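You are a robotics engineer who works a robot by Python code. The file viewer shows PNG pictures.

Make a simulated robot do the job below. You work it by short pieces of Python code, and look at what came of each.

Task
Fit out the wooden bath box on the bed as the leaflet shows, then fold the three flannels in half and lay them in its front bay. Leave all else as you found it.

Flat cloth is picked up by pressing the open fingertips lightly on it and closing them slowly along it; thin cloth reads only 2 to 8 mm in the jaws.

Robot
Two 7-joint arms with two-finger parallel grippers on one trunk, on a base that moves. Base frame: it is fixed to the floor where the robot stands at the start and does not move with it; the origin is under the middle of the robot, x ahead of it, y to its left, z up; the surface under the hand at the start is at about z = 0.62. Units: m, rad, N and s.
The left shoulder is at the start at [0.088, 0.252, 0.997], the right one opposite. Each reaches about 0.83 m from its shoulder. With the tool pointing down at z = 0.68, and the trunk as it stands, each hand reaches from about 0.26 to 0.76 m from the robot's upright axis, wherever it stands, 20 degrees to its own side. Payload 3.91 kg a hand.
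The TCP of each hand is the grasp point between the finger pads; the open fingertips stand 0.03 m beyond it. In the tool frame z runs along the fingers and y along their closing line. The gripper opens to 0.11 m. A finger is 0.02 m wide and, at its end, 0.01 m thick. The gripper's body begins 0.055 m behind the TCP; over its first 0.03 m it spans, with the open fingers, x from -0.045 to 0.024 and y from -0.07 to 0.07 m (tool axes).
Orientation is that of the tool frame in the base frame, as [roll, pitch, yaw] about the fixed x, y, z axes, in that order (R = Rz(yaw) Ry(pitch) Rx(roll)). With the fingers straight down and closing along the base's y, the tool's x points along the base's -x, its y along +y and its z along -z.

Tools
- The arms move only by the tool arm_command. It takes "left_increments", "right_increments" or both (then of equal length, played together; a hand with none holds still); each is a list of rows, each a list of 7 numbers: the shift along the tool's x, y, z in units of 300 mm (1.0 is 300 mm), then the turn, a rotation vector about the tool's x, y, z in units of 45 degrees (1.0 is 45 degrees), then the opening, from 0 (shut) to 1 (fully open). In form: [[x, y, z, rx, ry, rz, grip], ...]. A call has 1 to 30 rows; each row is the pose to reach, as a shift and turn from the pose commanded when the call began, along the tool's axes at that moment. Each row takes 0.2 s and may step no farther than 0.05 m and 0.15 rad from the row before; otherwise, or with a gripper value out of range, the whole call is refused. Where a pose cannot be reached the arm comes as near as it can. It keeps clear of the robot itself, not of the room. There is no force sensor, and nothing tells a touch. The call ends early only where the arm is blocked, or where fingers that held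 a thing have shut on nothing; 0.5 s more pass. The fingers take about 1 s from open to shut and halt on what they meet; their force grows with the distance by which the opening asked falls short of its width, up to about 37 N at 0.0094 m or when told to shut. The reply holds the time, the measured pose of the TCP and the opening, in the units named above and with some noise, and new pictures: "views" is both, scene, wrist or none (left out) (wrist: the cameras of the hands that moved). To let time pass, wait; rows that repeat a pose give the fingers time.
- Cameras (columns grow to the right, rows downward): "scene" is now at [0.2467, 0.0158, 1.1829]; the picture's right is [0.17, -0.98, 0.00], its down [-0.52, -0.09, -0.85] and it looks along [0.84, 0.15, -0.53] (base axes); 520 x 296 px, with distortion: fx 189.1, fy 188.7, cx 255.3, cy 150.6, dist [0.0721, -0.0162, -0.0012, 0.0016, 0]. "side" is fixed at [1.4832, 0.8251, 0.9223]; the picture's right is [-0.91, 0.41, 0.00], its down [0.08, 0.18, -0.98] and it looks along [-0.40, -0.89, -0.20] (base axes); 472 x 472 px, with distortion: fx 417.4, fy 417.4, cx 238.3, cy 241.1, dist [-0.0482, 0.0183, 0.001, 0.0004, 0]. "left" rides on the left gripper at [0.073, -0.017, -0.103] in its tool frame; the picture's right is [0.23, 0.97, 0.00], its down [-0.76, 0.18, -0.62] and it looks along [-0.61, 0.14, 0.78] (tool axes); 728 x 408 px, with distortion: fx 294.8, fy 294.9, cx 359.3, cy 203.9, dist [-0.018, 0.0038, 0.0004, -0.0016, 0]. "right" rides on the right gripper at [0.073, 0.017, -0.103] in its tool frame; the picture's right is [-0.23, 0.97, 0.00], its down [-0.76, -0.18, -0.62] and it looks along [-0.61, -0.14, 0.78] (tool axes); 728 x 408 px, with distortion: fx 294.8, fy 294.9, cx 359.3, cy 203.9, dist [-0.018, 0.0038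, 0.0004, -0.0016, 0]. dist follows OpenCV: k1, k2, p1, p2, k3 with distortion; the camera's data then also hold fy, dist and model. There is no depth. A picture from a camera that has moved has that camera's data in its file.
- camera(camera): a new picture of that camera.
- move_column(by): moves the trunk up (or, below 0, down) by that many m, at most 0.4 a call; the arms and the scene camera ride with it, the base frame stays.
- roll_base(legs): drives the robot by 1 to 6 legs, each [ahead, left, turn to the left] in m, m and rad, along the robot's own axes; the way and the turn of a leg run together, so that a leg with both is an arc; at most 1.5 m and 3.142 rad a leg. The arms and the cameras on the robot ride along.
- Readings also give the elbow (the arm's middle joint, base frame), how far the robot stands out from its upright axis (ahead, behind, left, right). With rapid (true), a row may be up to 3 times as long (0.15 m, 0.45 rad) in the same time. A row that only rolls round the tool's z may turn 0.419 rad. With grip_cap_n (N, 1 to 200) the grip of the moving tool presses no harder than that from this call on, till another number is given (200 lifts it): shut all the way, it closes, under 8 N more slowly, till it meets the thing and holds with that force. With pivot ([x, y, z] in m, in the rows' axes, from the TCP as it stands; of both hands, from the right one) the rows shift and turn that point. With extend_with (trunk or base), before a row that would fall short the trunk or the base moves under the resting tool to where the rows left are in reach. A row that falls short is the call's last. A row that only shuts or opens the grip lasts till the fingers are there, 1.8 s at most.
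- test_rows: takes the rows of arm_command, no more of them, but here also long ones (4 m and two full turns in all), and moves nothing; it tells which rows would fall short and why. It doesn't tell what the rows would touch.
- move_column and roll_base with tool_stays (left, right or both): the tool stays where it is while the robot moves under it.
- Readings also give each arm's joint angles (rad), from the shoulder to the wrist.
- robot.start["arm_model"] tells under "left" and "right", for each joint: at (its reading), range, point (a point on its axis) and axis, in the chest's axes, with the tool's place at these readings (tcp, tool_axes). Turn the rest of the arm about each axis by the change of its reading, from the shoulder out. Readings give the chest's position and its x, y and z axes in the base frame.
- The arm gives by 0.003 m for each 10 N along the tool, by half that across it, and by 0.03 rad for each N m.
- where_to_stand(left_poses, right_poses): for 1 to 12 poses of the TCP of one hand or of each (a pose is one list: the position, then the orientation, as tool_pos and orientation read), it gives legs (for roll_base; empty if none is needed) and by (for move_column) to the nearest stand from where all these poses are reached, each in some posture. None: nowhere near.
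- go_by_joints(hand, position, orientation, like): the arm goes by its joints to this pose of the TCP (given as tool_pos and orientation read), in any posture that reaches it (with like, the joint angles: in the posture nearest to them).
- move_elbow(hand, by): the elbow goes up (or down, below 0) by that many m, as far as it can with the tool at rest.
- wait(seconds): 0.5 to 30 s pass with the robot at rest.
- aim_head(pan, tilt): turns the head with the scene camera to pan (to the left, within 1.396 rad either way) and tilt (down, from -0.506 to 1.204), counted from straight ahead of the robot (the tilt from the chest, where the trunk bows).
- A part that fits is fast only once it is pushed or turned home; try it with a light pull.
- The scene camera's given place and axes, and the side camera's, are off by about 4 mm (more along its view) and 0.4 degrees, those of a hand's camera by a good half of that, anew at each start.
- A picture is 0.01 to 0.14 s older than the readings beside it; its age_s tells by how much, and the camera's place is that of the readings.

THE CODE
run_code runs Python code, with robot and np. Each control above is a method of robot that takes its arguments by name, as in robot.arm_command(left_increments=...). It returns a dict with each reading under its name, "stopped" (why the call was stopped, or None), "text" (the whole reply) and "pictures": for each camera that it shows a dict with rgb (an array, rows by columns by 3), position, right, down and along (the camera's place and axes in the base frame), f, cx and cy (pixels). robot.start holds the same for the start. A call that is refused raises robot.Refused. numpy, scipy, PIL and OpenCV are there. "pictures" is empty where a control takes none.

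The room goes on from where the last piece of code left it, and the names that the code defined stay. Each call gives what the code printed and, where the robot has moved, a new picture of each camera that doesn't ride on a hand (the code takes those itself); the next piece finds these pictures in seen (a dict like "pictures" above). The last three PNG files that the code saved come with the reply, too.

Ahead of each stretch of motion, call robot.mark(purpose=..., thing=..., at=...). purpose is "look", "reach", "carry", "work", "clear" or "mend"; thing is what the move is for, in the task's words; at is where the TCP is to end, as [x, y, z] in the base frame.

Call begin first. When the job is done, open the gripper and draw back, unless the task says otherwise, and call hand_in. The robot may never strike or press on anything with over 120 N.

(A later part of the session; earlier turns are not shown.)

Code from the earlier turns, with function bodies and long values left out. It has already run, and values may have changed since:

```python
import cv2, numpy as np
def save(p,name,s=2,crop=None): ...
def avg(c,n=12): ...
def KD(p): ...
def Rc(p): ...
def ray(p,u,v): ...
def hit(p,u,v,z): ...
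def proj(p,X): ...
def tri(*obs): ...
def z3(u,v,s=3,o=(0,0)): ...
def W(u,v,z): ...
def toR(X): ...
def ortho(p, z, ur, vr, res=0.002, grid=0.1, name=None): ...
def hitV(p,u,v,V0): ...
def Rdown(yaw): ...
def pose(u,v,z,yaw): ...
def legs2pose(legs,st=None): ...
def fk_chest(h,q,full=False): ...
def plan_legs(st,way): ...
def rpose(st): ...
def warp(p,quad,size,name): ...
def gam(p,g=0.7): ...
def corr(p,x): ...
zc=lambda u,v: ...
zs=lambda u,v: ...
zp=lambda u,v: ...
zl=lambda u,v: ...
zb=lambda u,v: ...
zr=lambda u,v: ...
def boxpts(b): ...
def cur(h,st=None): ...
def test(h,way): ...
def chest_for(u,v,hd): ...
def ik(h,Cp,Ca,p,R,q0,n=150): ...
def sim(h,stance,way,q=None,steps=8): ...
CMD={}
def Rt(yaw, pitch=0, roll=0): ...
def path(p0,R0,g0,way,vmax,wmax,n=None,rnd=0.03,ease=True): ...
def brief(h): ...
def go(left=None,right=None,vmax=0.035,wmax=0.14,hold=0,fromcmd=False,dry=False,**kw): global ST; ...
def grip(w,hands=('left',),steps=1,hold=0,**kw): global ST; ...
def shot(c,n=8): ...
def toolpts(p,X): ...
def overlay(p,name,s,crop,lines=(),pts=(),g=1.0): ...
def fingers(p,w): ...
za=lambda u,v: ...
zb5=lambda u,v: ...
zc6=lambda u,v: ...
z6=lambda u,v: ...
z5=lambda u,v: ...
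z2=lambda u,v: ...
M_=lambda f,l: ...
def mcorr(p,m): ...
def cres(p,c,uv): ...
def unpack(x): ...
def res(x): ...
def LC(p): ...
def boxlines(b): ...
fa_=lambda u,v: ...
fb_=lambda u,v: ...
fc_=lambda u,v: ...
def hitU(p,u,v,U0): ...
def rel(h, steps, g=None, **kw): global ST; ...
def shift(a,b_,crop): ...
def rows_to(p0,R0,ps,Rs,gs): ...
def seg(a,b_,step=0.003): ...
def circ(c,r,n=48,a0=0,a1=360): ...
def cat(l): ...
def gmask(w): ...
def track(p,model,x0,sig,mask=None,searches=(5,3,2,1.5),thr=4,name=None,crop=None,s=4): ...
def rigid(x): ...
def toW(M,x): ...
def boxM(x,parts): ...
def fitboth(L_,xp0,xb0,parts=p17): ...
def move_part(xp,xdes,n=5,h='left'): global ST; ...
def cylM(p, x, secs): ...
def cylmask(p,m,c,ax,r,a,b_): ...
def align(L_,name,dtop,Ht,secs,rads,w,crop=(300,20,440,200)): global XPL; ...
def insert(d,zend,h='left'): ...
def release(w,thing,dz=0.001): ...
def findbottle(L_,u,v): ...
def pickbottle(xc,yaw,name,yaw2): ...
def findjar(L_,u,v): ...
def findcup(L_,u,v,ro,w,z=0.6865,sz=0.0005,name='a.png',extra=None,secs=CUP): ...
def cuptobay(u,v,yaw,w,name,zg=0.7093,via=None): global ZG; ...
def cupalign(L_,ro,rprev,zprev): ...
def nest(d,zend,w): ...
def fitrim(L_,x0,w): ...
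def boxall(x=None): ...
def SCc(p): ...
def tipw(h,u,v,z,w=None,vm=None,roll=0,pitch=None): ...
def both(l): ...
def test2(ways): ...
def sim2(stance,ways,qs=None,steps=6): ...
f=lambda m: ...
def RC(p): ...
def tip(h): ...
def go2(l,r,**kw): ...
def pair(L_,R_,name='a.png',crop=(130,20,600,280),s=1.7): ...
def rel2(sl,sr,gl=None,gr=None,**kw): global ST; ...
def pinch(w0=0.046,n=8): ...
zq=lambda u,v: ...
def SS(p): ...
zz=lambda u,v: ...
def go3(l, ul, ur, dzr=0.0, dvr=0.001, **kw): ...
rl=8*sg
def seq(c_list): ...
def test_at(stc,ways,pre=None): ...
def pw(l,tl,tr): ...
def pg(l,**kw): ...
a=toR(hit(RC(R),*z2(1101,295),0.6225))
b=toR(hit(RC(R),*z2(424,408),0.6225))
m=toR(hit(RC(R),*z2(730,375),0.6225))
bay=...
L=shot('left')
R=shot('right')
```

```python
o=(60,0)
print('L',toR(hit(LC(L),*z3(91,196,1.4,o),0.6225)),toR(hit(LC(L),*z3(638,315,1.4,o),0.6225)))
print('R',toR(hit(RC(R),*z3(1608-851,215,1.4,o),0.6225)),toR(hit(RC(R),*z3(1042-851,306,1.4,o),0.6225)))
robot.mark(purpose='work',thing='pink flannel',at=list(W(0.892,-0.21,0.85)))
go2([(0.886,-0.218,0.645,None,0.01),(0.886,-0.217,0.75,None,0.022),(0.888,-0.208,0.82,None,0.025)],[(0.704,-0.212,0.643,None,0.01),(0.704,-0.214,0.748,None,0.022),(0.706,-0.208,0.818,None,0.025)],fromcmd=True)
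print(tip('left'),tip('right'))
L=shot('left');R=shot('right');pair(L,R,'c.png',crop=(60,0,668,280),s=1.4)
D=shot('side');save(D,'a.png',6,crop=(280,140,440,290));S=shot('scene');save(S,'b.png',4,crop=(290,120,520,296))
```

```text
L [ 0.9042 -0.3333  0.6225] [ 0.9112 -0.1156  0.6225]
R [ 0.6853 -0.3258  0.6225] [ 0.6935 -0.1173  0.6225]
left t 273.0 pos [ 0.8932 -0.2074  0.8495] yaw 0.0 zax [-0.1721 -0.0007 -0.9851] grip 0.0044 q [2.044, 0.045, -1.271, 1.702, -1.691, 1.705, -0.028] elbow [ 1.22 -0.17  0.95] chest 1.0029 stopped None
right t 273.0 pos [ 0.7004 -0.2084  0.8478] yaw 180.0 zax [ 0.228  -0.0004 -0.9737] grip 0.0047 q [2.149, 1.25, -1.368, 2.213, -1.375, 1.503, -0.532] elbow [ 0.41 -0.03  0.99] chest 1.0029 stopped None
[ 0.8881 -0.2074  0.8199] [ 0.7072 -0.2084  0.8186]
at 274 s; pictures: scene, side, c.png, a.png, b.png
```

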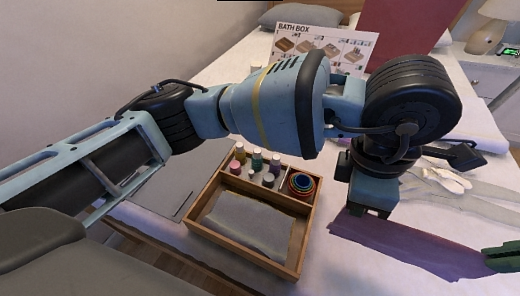

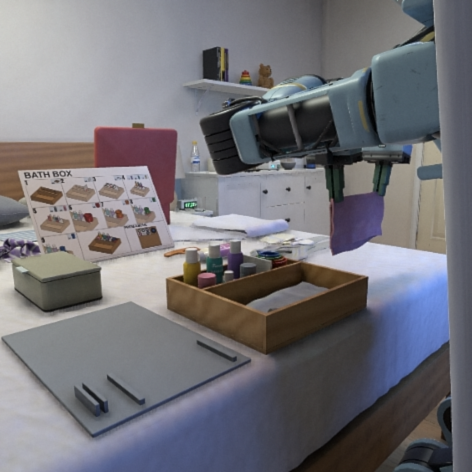

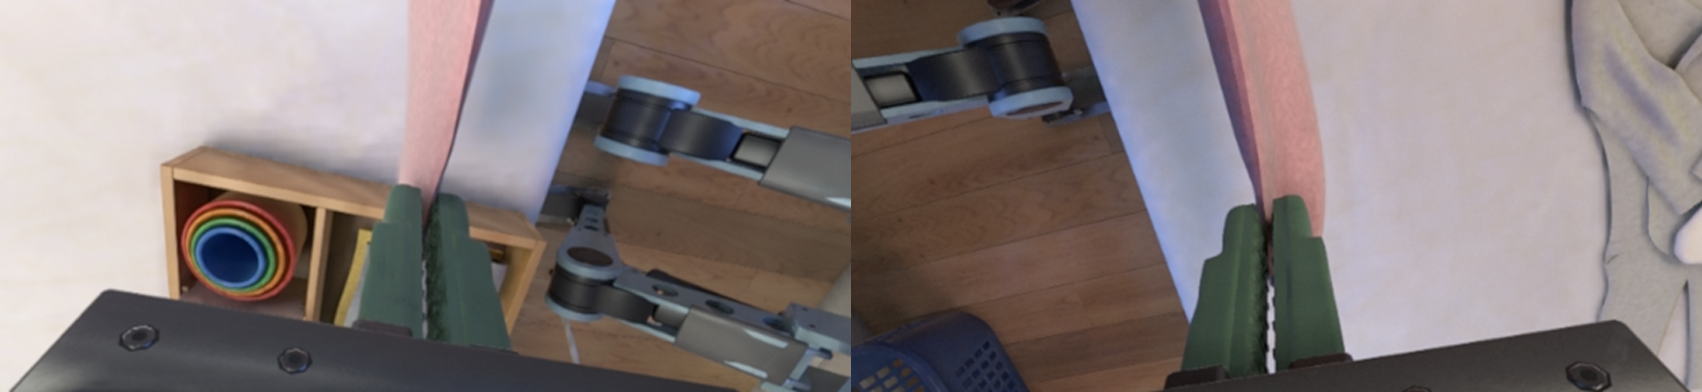

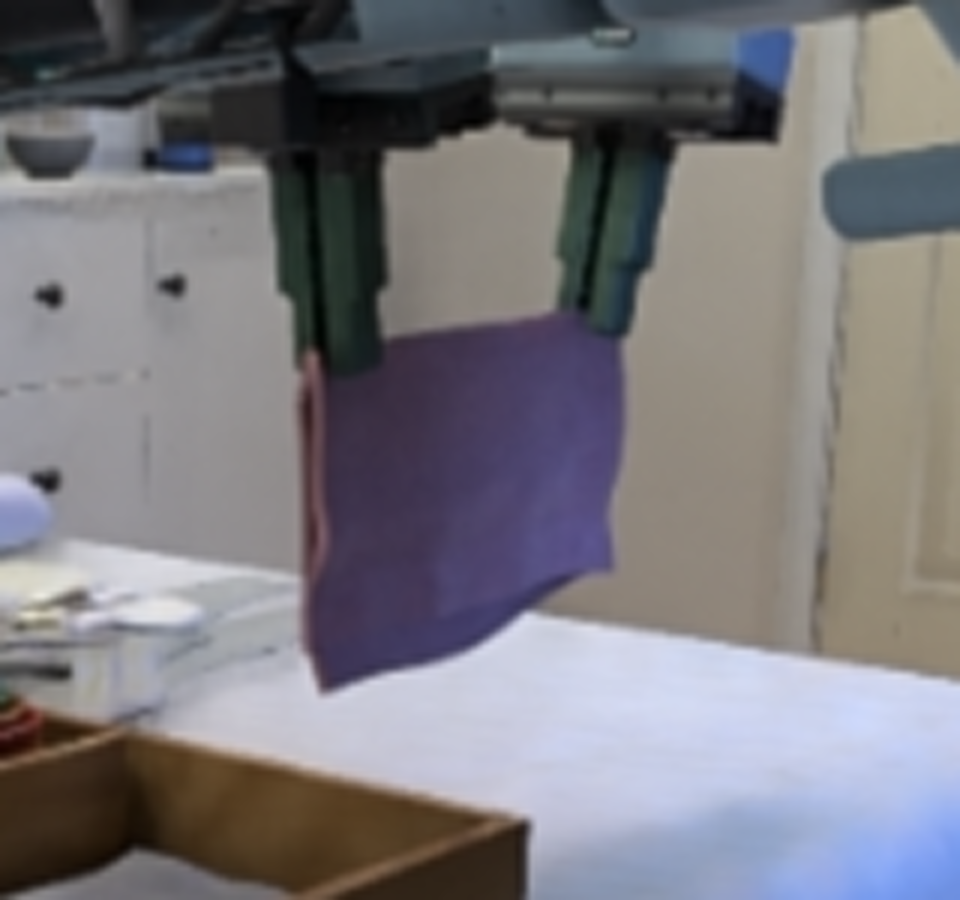

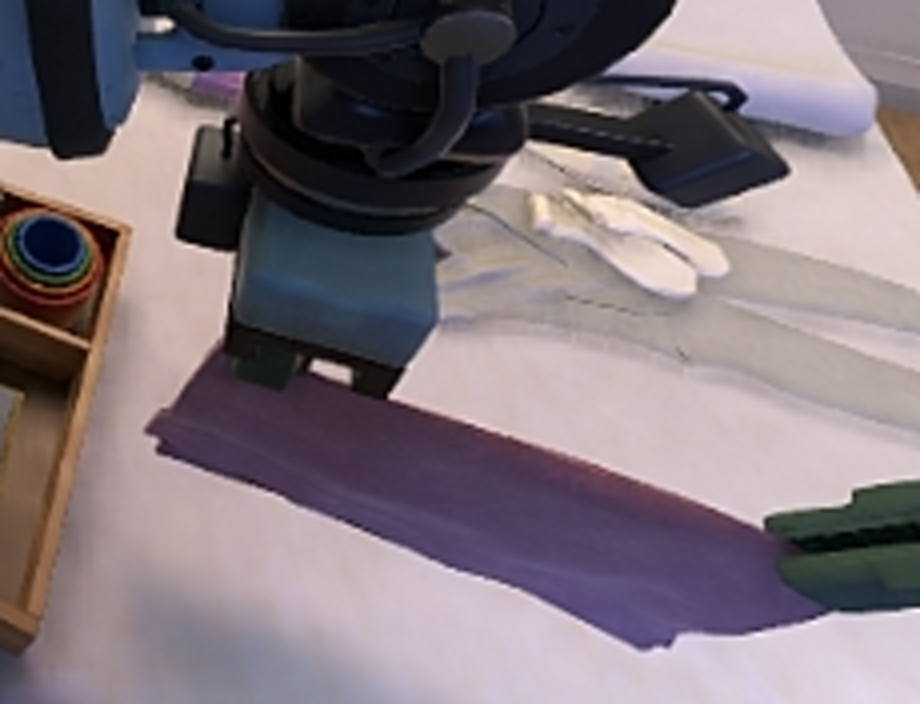

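```python
X,e=tri((SS(D),*z3(323,692,6,(280,140))),(SCc(S),*z3(157,453,4,(290,120))));print('far L',toR(X),e)
X,e=tri((SS(D),*z3(320,672,6,(280,140))),(SCc(S),*z3(145,430,4,(290,120))));print('near L',toR(X),e)
X,e=tri((SS(D),*z3(612,570,6,(280,140))),(SCc(S),*z3(668,644,4,(290,120))));print('R',toR(X),e)
robot.mark(purpose='carry',thing='pink flannel',at=list(W(1.18,-0.235,0.693)))
l=[(-0.25,-0.195,0.832,None,0.02),(-0.14,-0.168,0.838,None,0.028),(-0.035,-0.148,0.832,None,0.024),(0,-0.14,0.812,None,0.014)]
go3(l,1.175,0.993,dzr=-0.004,dvr=0.0,fromcmd=True)
print(tip('left'),tip('right'))
L=shot('left');R=shot('right');pair(L,R,'c.png',crop=(60,0,668,280),s=1.4)
D=shot('side');save(gam(D,0.75),'a.png',5,crop=(200,170,400,350));S=shot('scene');save(gam(S,0.8),'b.png',5,crop=(150,130,360,290))
```

```text
far L [ 0.9004 -0.2043  0.7008] [0.0002, 0.0002]
near L [ 0.9088 -0.2052  0.7112] [0.0041, 0.0041]
R [ 0.6813 -0.2091  0.7167] [0.0014, 0.0014]
left t 278.4 pos [ 1.1799 -0.1396  0.8413] yaw 0.0 zax [-0.1731 -0.0007 -0.9849] grip 0.0044 q [1.897, 0.983, -1.093, 2.347, -1.482, 1.681, -0.3] elbow [ 1.48 -0.02  0.94] chest 1.0044 stopped None
right t 278.4 pos [ 0.987  -0.1405  0.8372] yaw 180.0 zax [ 0.228   0.0016 -0.9737] grip 0.0047 q [2.232, 0.356, -1.503, 2.147, -1.567, 1.401, 0.297] elbow [ 0.64 -0.2   1.01] chest 1.0044 stopped None
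[ 1.1747 -0.1397  0.8118] [ 0.9938 -0.1404  0.808 ]
at 279 s; pictures: scene, side, c.png, a.png, b.png
```

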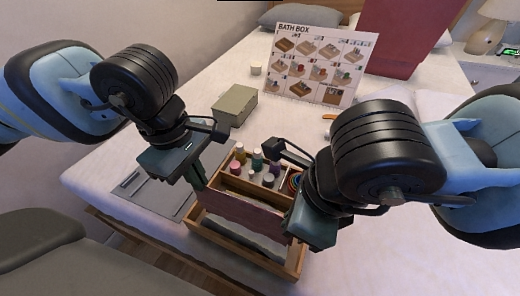

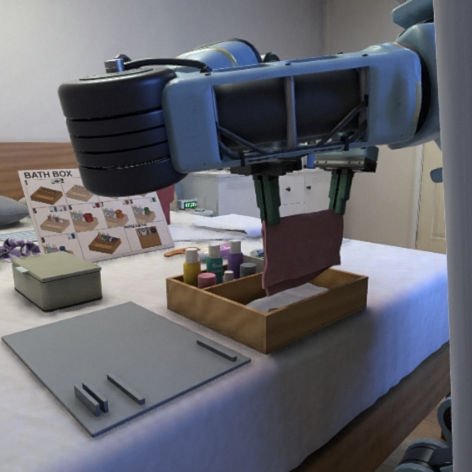

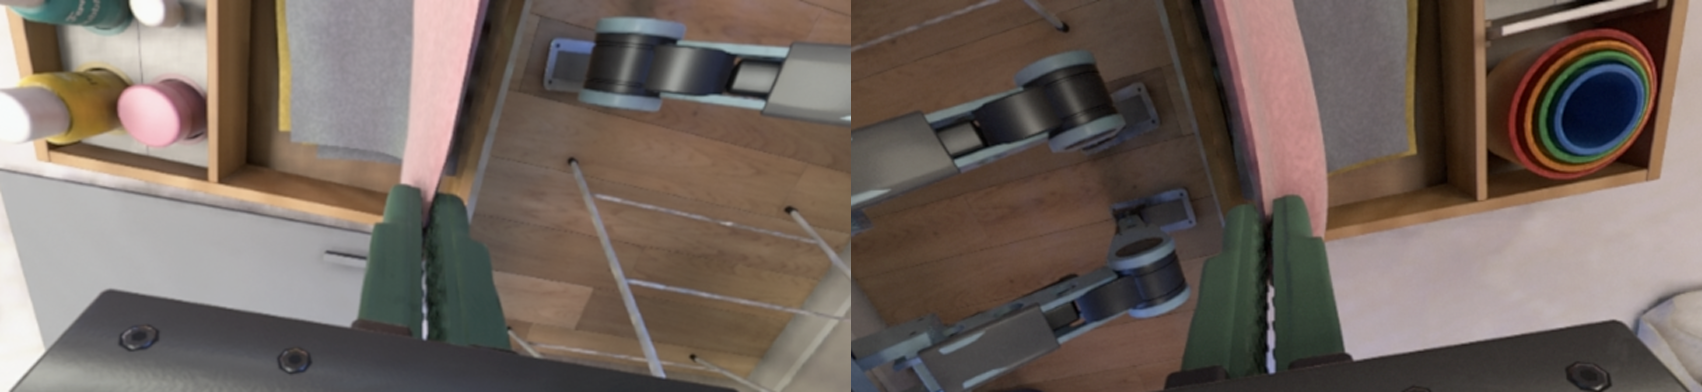

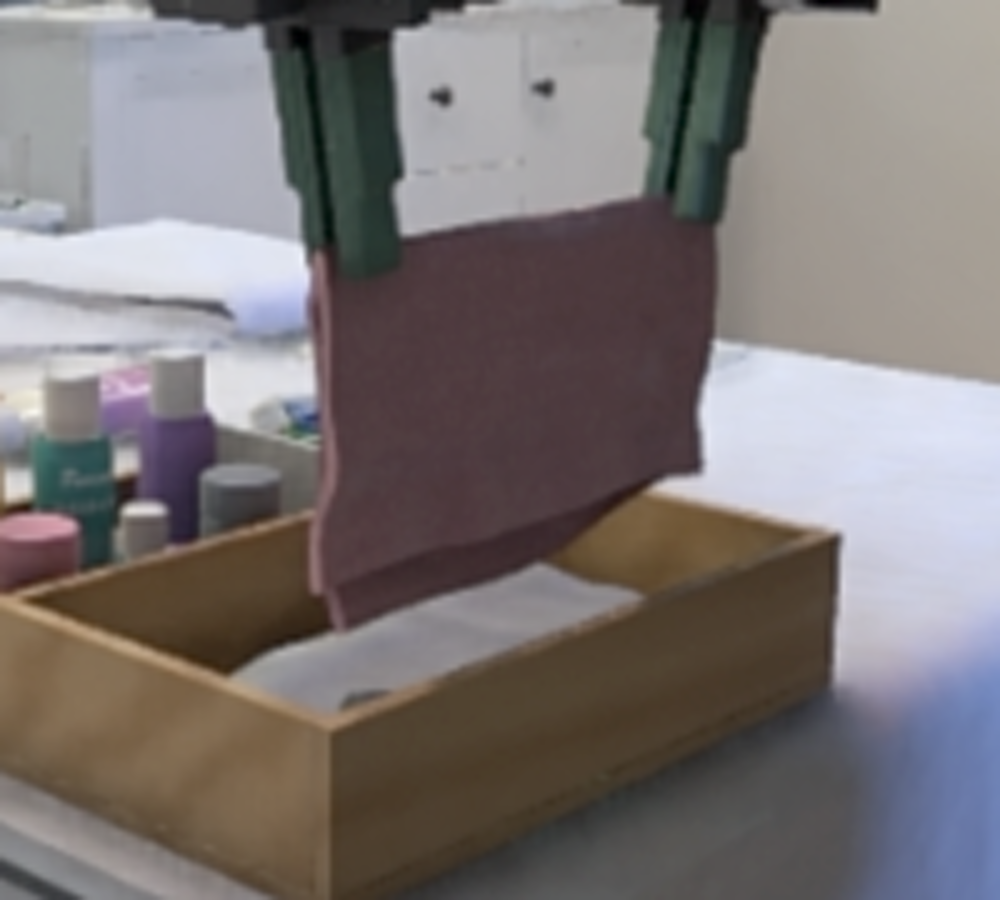

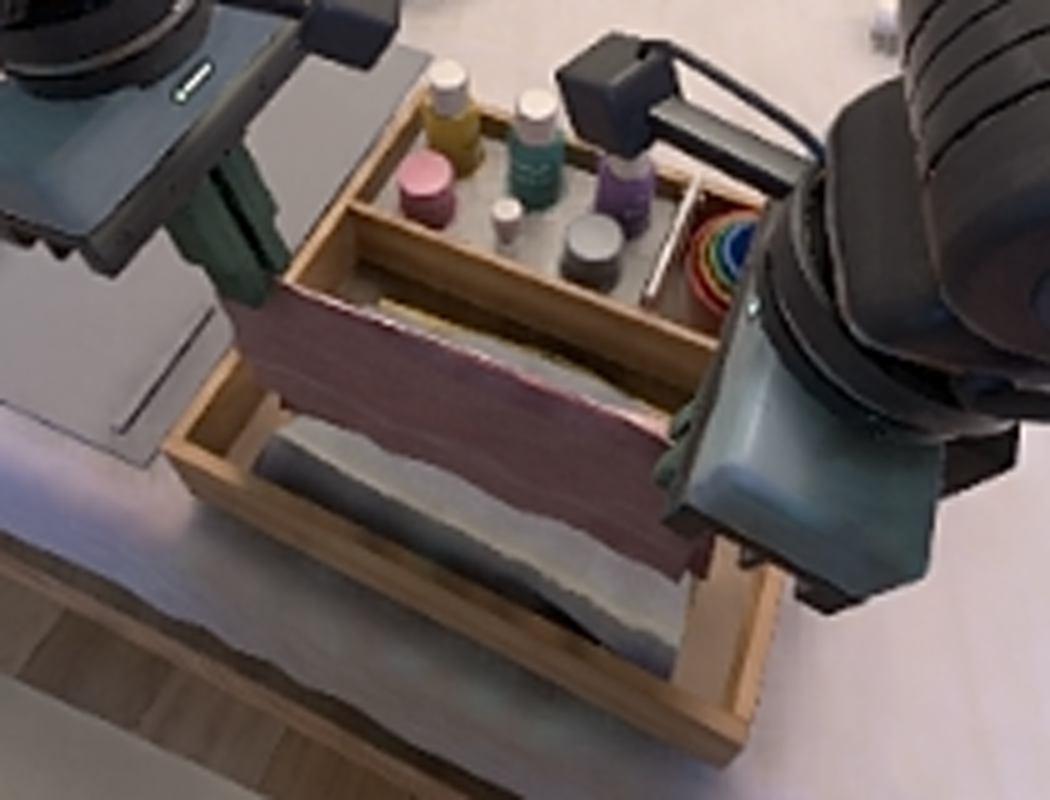

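```python
pl=[(-0.135,0.798,0),(-0.145,0.786,0),(-0.167,0.768,0),(-0.193,0.745,0.2),(-0.216,0.715,0.4),(-0.231,0.685,0.6),(-0.236,0.665,0.7)]
pr=[(-0.134,0.783,0),(-0.143,0.769,0),(-0.165,0.752,0),(-0.191,0.731,0.2),(-0.214,0.704,0.4),(-0.229,0.678,0.6),(-0.234,0.661,0.7)]
go2([(1.175,v,z,None,0.013,-rl*r) for v,z,r in pl],[(0.9935,v,z,None,0.013,-rl*r) for v,z,r in pr],fromcmd=True)
for h in('left','right'):print(h,tip(h),'lag',toR(cur(h)[0]-CMD[h][0]))
L=shot('left');R=shot('right');pair(L,R,'c.png',crop=(0,0,728,408),s=1.2)
D=shot('side');save(gam(D,0.75),'a.png',5,crop=(190,200,390,360));S=shot('scene');save(gam(S,0.8),'b.png',5,crop=(150,130,360,290))
```

```text
left t 282.5 pos [ 1.1799 -0.233   0.6938] yaw -1.2 zax [-0.1713 -0.096  -0.9805] grip 0.0044 q [1.672, 0.871, -1.274, 2.016, -1.915, 1.408, -0.565] elbow [ 1.46 -0.03  0.88] chest 1.0037 stopped None
right t 282.5 pos [ 0.9874 -0.2321  0.6899] yaw -178.9 zax [ 0.224  -0.091  -0.9703] grip 0.0047 q [2.012, 0.354, -1.716, 1.855, -1.909, 1.199, 0.049] elbow [ 0.64 -0.19  0.93] chest 1.0037 stopped None
left [ 1.1748 -0.2358  0.6644] lag [-0.0003  0.0002 -0.0006]
right [ 0.9941 -0.2349  0.6608] lag [ 0.0006 -0.001  -0.0002]
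at 282 s; pictures: scene, side, c.png, a.png, b.png
```

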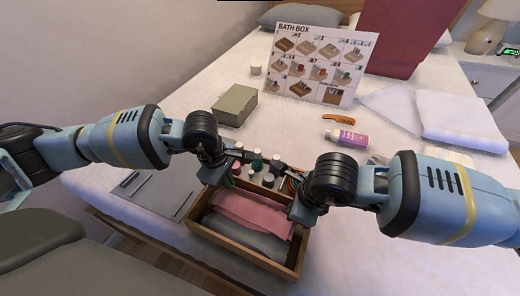

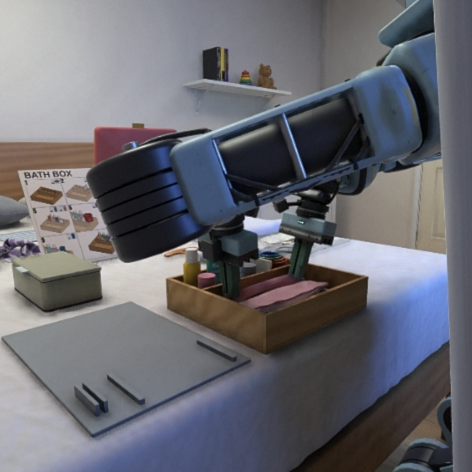

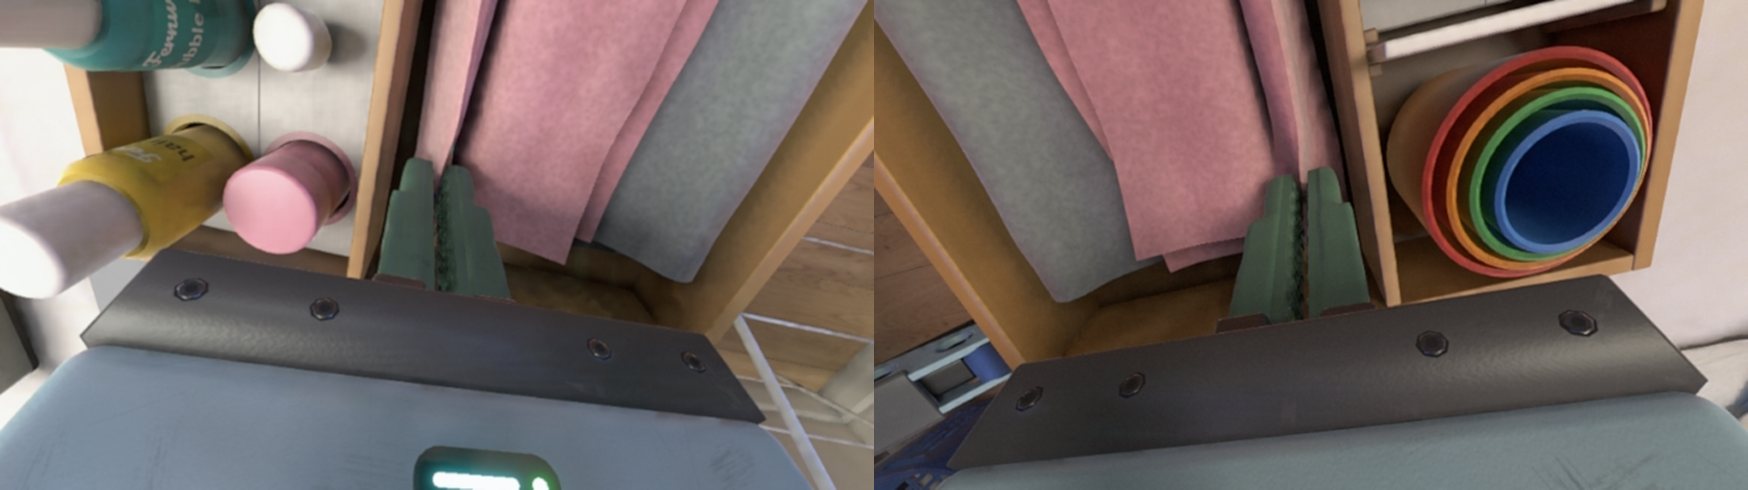

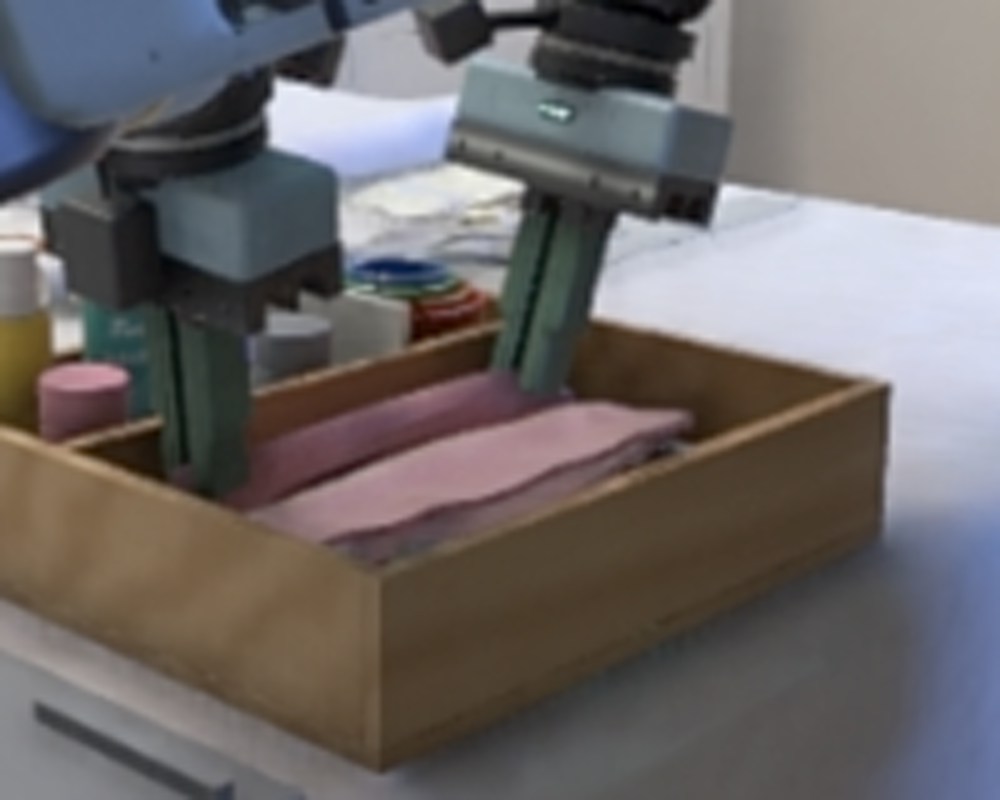

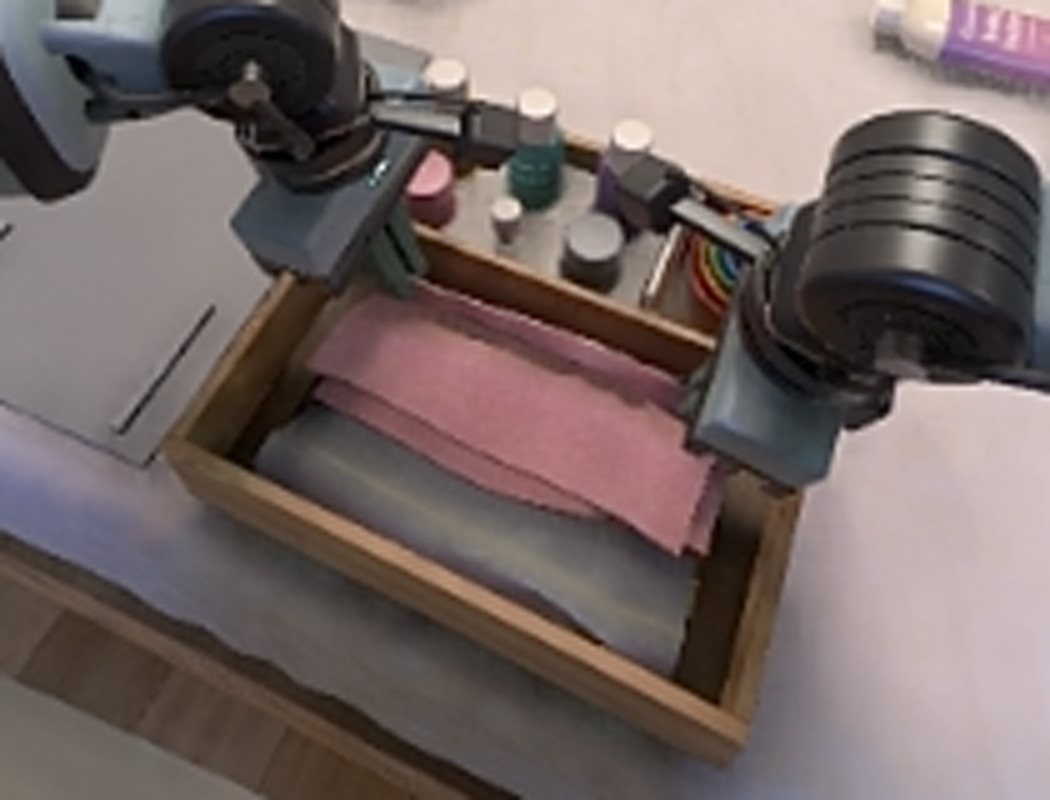

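```python
sc=lambda u,v:(SCc(S),*z3(u,v,5,(150,130)));sd=lambda u,v:(SS(D),*z3(u,v,5,(190,200)))
lc=lambda u,v:(LC(L),*z3(u,v,1.2));rc=lambda u,v:(RC(R),*z3(u-874,v,1.2))
for n,ob in (('pink upper L',(lc(565,265),sc(303,364))),('pink lower L',(lc(590,241),sc(310,397))),('pink upper R',(rc(1138,260),sc(678,556),sd(693,413))),('pink lower R',(rc(1170,273),sc(707,556))),('grey fold L',(lc(690,281),sc(255,467))),('grey fold R',(rc(1062,301),sc(672,672)))):
    X,e=tri(*ob);print(n,toR(X),e)
save(gam(L,0.7),'a.png',3.5,crop=(300,0,660,270)); save(gam(R,0.65),'b.png',3.5,crop=(80,0,440,270))
```

```text
pink upper L [ 1.2    -0.1674  0.6647] [0.0016, 0.0016]
pink lower L [ 1.1896 -0.1562  0.655 ] [0.0019, 0.0019]
pink upper R [ 0.9836 -0.1591  0.6651] [0.0012, 0.0007, 0.001]
pink lower R [ 0.9711 -0.1668  0.6569] [0.0003, 0.0003]
grey fold L [ 1.1912 -0.1102  0.6669] [0.0005, 0.0005]
grey fold R [ 0.971  -0.1138  0.6582] [0.0006, 0.0006]
at 282 s; pictures: a.png, b.png
```

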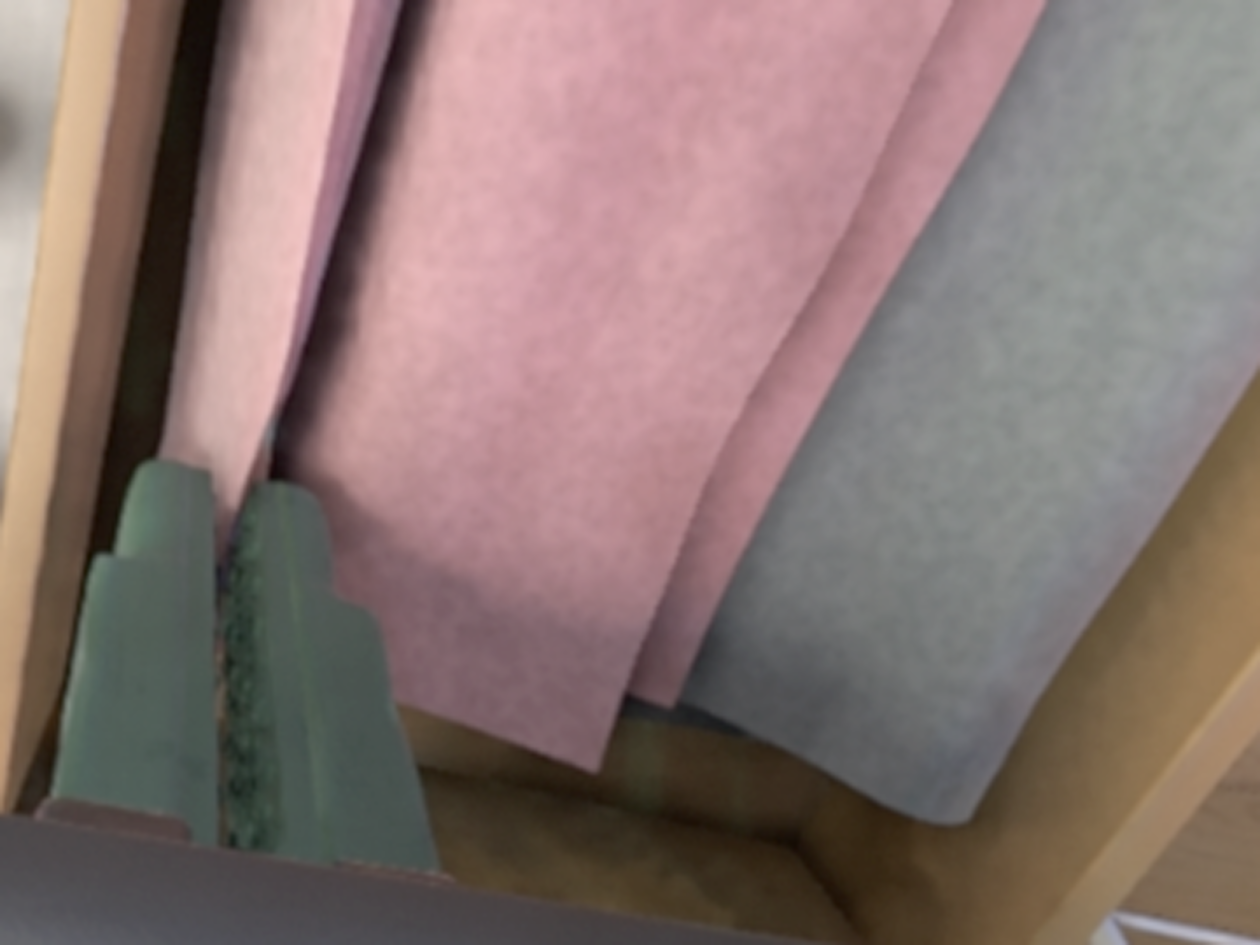

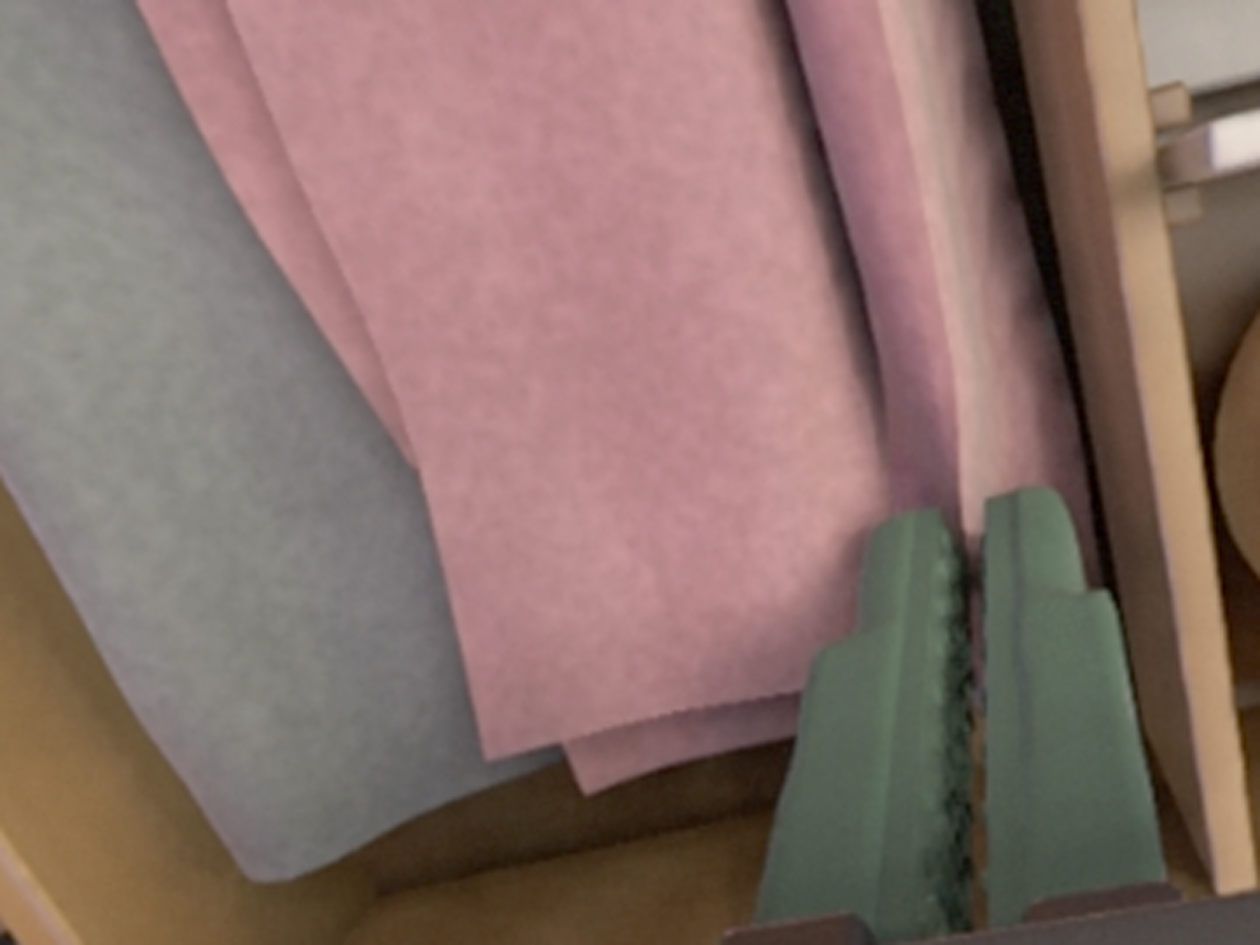

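```python
robot.mark(purpose='mend',thing='pink flannel',at=list(W(1.18,-0.236,0.69)))
pl=[(-0.225,0.70,0.5),(-0.19,0.76,0.1),(-0.155,0.795,0),(-0.127,0.799,0)]
pr=[(-0.223,0.692,0.5),(-0.189,0.747,0.1),(-0.154,0.779,0),(-0.125,0.782,0)]
go2([(1.175,v,z,None,0.016,-rl*r) for v,z,r in pl],[(0.9935,v,z,None,0.016,-rl*r) for v,z,r in pr],fromcmd=True)
print(tip('left'),tip('right'))
L=shot('left');R=shot('right');pair(L,R,'c.png',crop=(60,0,668,280),s=1.4)
D=shot('side');save(gam(D,0.75),'a.png',5,crop=(200,170,400,350));S=shot('scene');save(gam(S,0.8),'b.png',5,crop=(150,130,360,290))
```

```text
left t 285.4 pos [ 1.18   -0.1264  0.8284] yaw 0.1 zax [-0.1751 -0.006  -0.9845] grip 0.0044 q [1.866, 1.009, -1.1, 2.402, -1.513, 1.653, -0.279] elbow [ 1.49 -0.01  0.94] chest 1.0034 stopped None
right t 285.4 pos [ 0.9874 -0.1258  0.8121] yaw 179.9 zax [ 0.228  -0.006  -0.9737] grip 0.0047 q [2.189, 0.344, -1.541, 2.196, -1.649, 1.384, 0.358] elbow [ 0.65 -0.2   0.99] chest 1.0034 stopped None
[ 1.1747 -0.1266  0.7989] [ 0.9942 -0.126   0.7829]
at 286 s; pictures: scene, side, c.png, a.png, b.png
```

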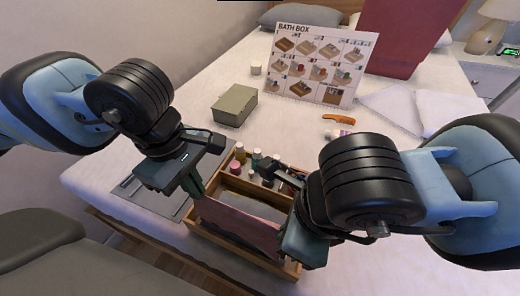

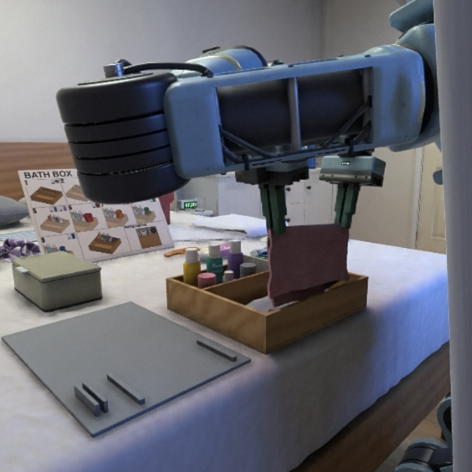

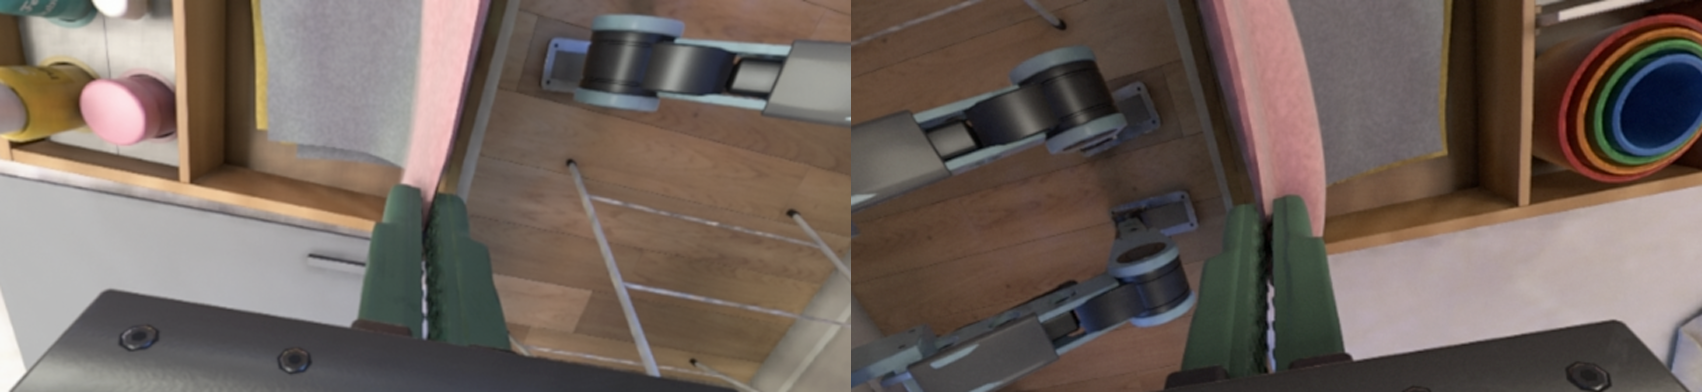

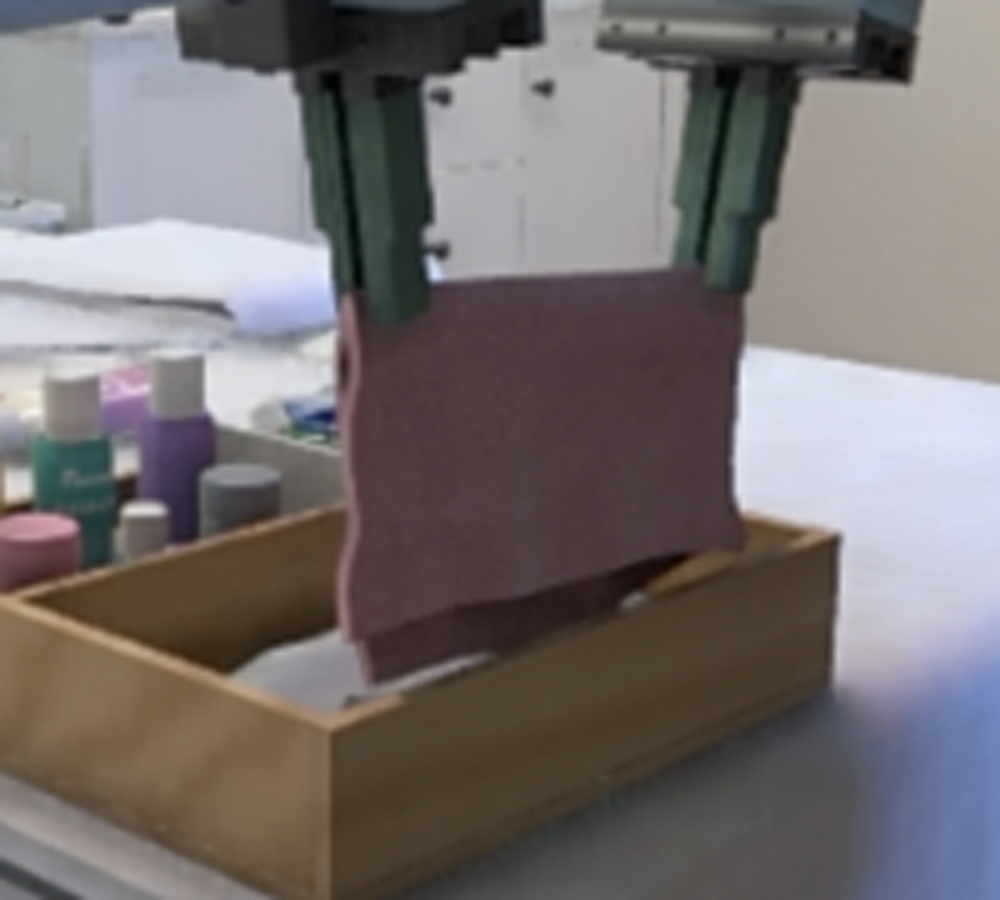

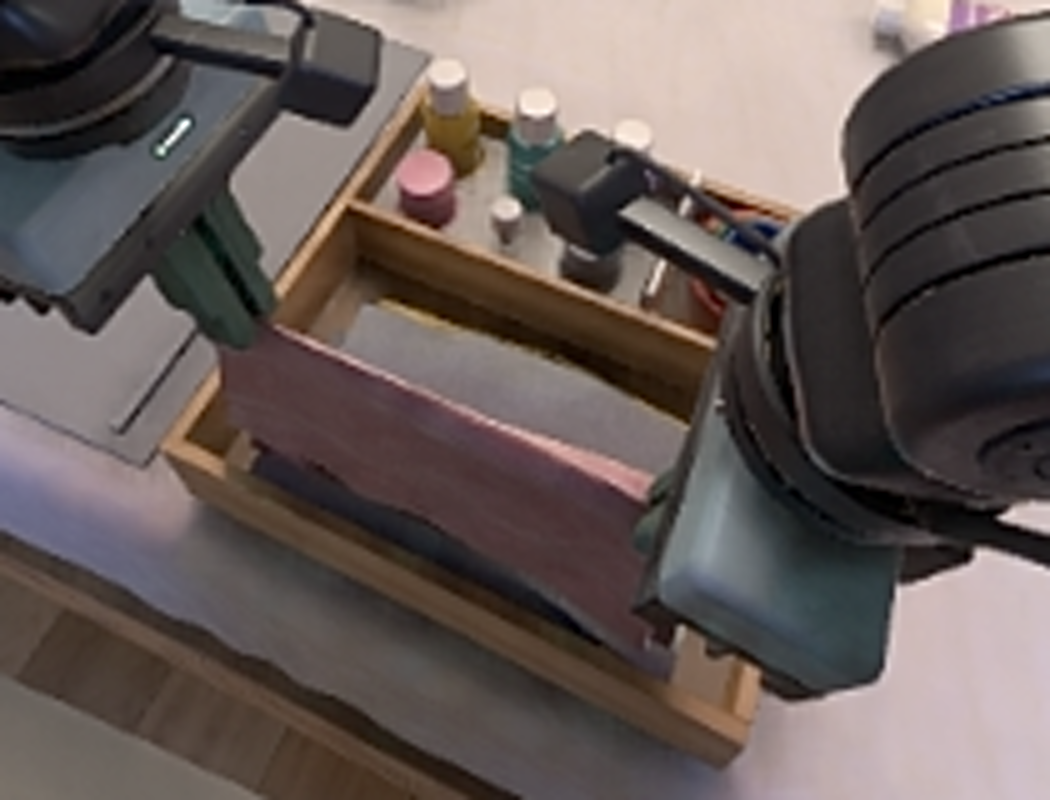

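```python
pl=[(-0.128,0.781),(-0.135,0.769),(-0.152,0.755)]
pr=[(-0.126,0.761),(-0.133,0.749),(-0.151,0.737)]
go2([(1.175,v,z,None,0.008) for v,z in pl],[(0.9935,v,z,None,0.008) for v,z in pr],fromcmd=True)
L=shot('left');R=shot('right');pair(L,R,'c.png',crop=(60,0,668,280),s=1.4)
D=shot('side');save(gam(D,0.75),'a.png',5,crop=(200,170,400,350));S=shot('scene');save(gam(S,0.8),'b.png',5,crop=(150,130,360,290))
```

```text
left t 288.1 pos [ 1.1802 -0.1513  0.7838] yaw 0.0 zax [-0.1751 -0.0047 -0.9845] grip 0.0044 q [1.777, 0.983, -1.159, 2.316, -1.649, 1.599, -0.363] elbow [ 1.48 -0.01  0.92] chest 1.0028 stopped None
right t 288.1 pos [ 0.9876 -0.1518  0.7663] yaw -180.0 zax [ 0.2251 -0.0056 -0.9743] grip 0.0047 q [2.124, 0.36, -1.623, 2.114, -1.74, 1.321, 0.265] elbow [ 0.64 -0.2   0.96] chest 1.0028 stopped None
at 288 s; pictures: scene, side, c.png, a.png, b.png
```

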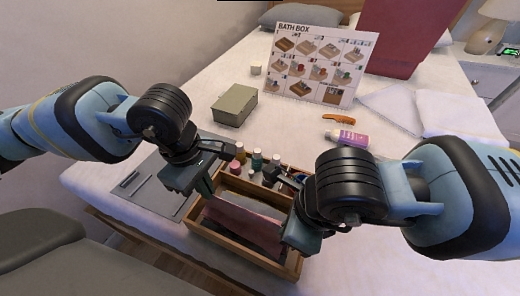

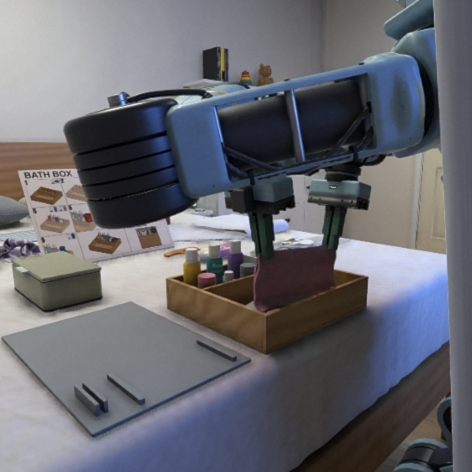

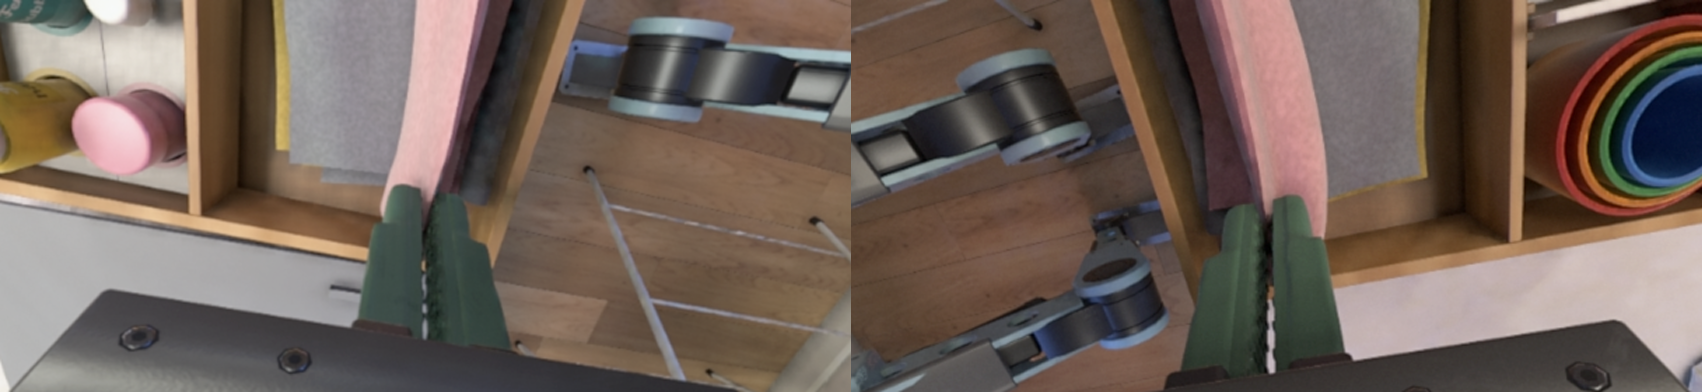

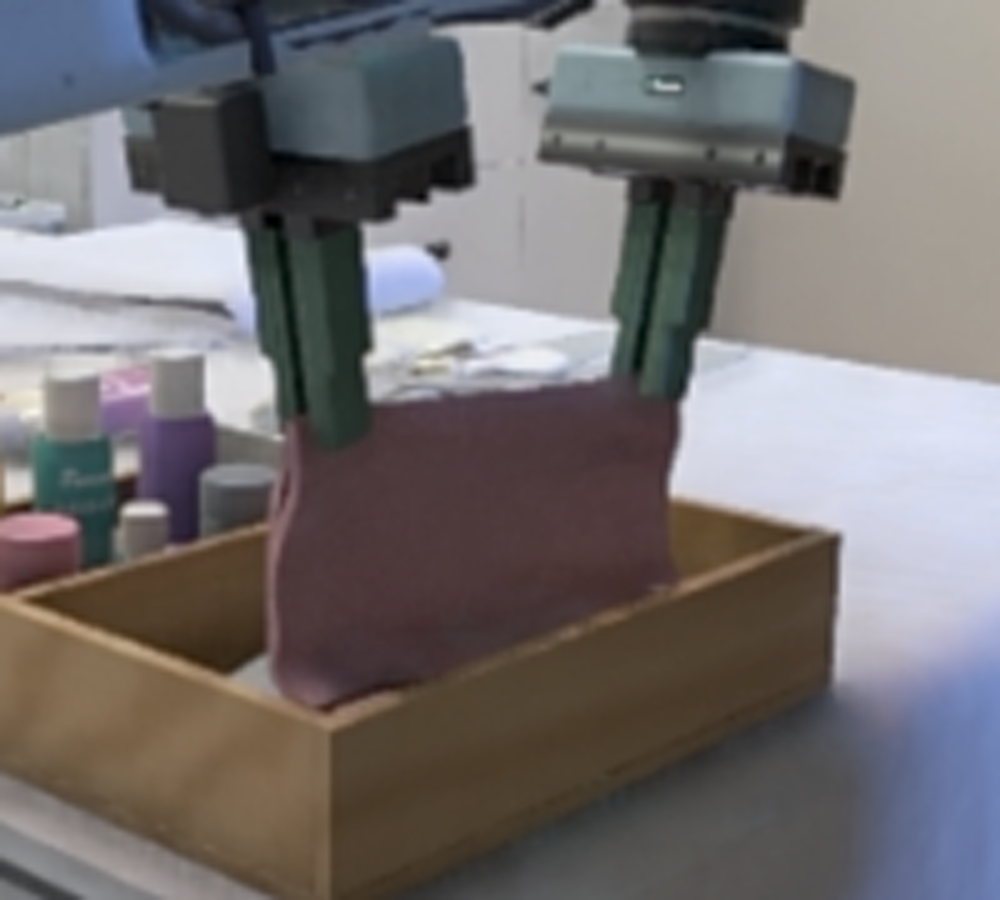

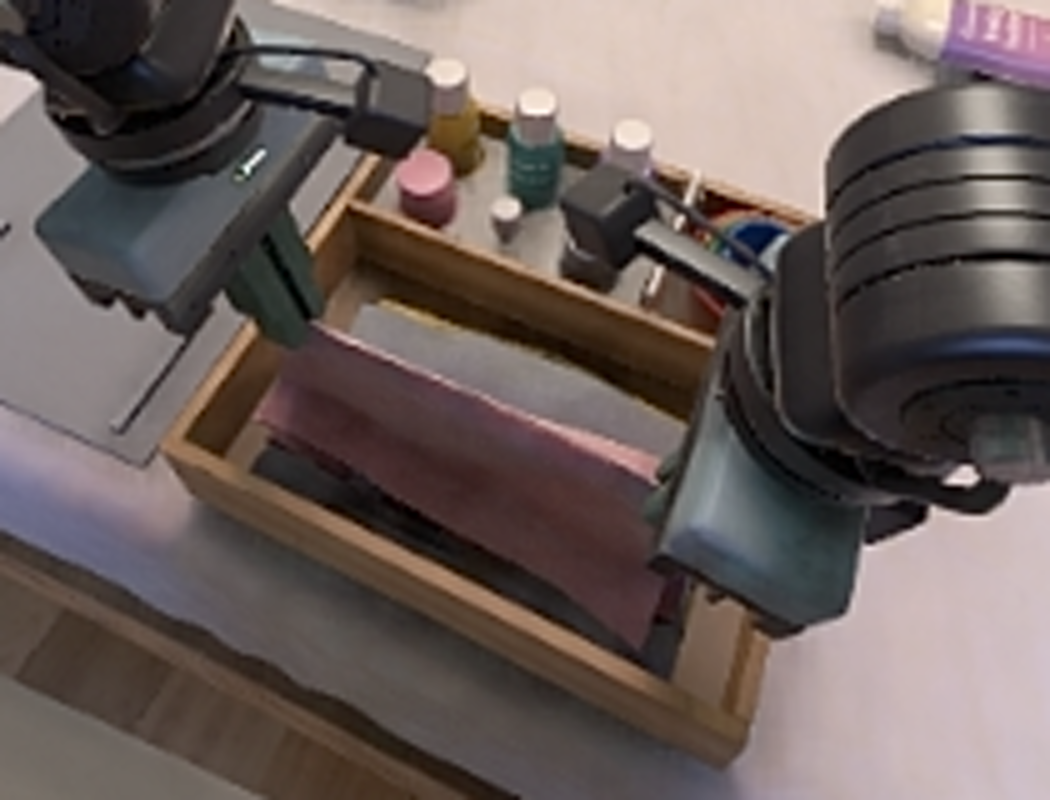

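```python
pl=[(-0.185,0.733,0.15),(-0.213,0.703,0.4),(-0.230,0.677,0.6),(-0.236,0.661,0.7)]
pr=[(-0.183,0.718,0.15),(-0.210,0.693,0.4),(-0.227,0.671,0.6),(-0.233,0.658,0.7)]
go2([(1.175,v,z,None,0.013,-rl*r) for v,z,r in pl],[(0.9935,v,z,None,0.013,-rl*r) for v,z,r in pr],fromcmd=True)
for h in('left','right'):print(h,tip(h),'lag',toR(cur(h)[0]-CMD[h][0]))
L=shot('left');R=shot('right');pair(L,R,'c.png',crop=(0,0,728,408),s=1.2)
D=shot('side');save(gam(D,0.75),'a.png',5,crop=(190,200,390,360));S=shot('scene');save(gam(S,0.8),'b.png',5,crop=(150,130,360,290))
```

```text
left t 290.8 pos [ 1.1803 -0.2325  0.6902] yaw -0.9 zax [-0.1757 -0.0967 -0.9797] grip 0.0044 q [1.662, 0.873, -1.274, 2.012, -1.92, 1.396, -0.565] elbow [ 1.46 -0.03  0.88] chest 1.004 stopped None
right t 290.8 pos [ 0.9869 -0.2303  0.6873] yaw -178.8 zax [ 0.2279 -0.0927 -0.9693] grip 0.0047 q [2.014, 0.356, -1.728, 1.861, -1.915, 1.187, 0.054] elbow [ 0.64 -0.19  0.93] chest 1.004 stopped None
left [ 1.175  -0.2354  0.6608] lag [ 0.0001  0.0006 -0.0002]
right [ 0.9938 -0.2331  0.6582] lag [ 0.0002 -0.0002  0.0002]
at 291 s; pictures: scene, side, c.png, a.png, b.png
```

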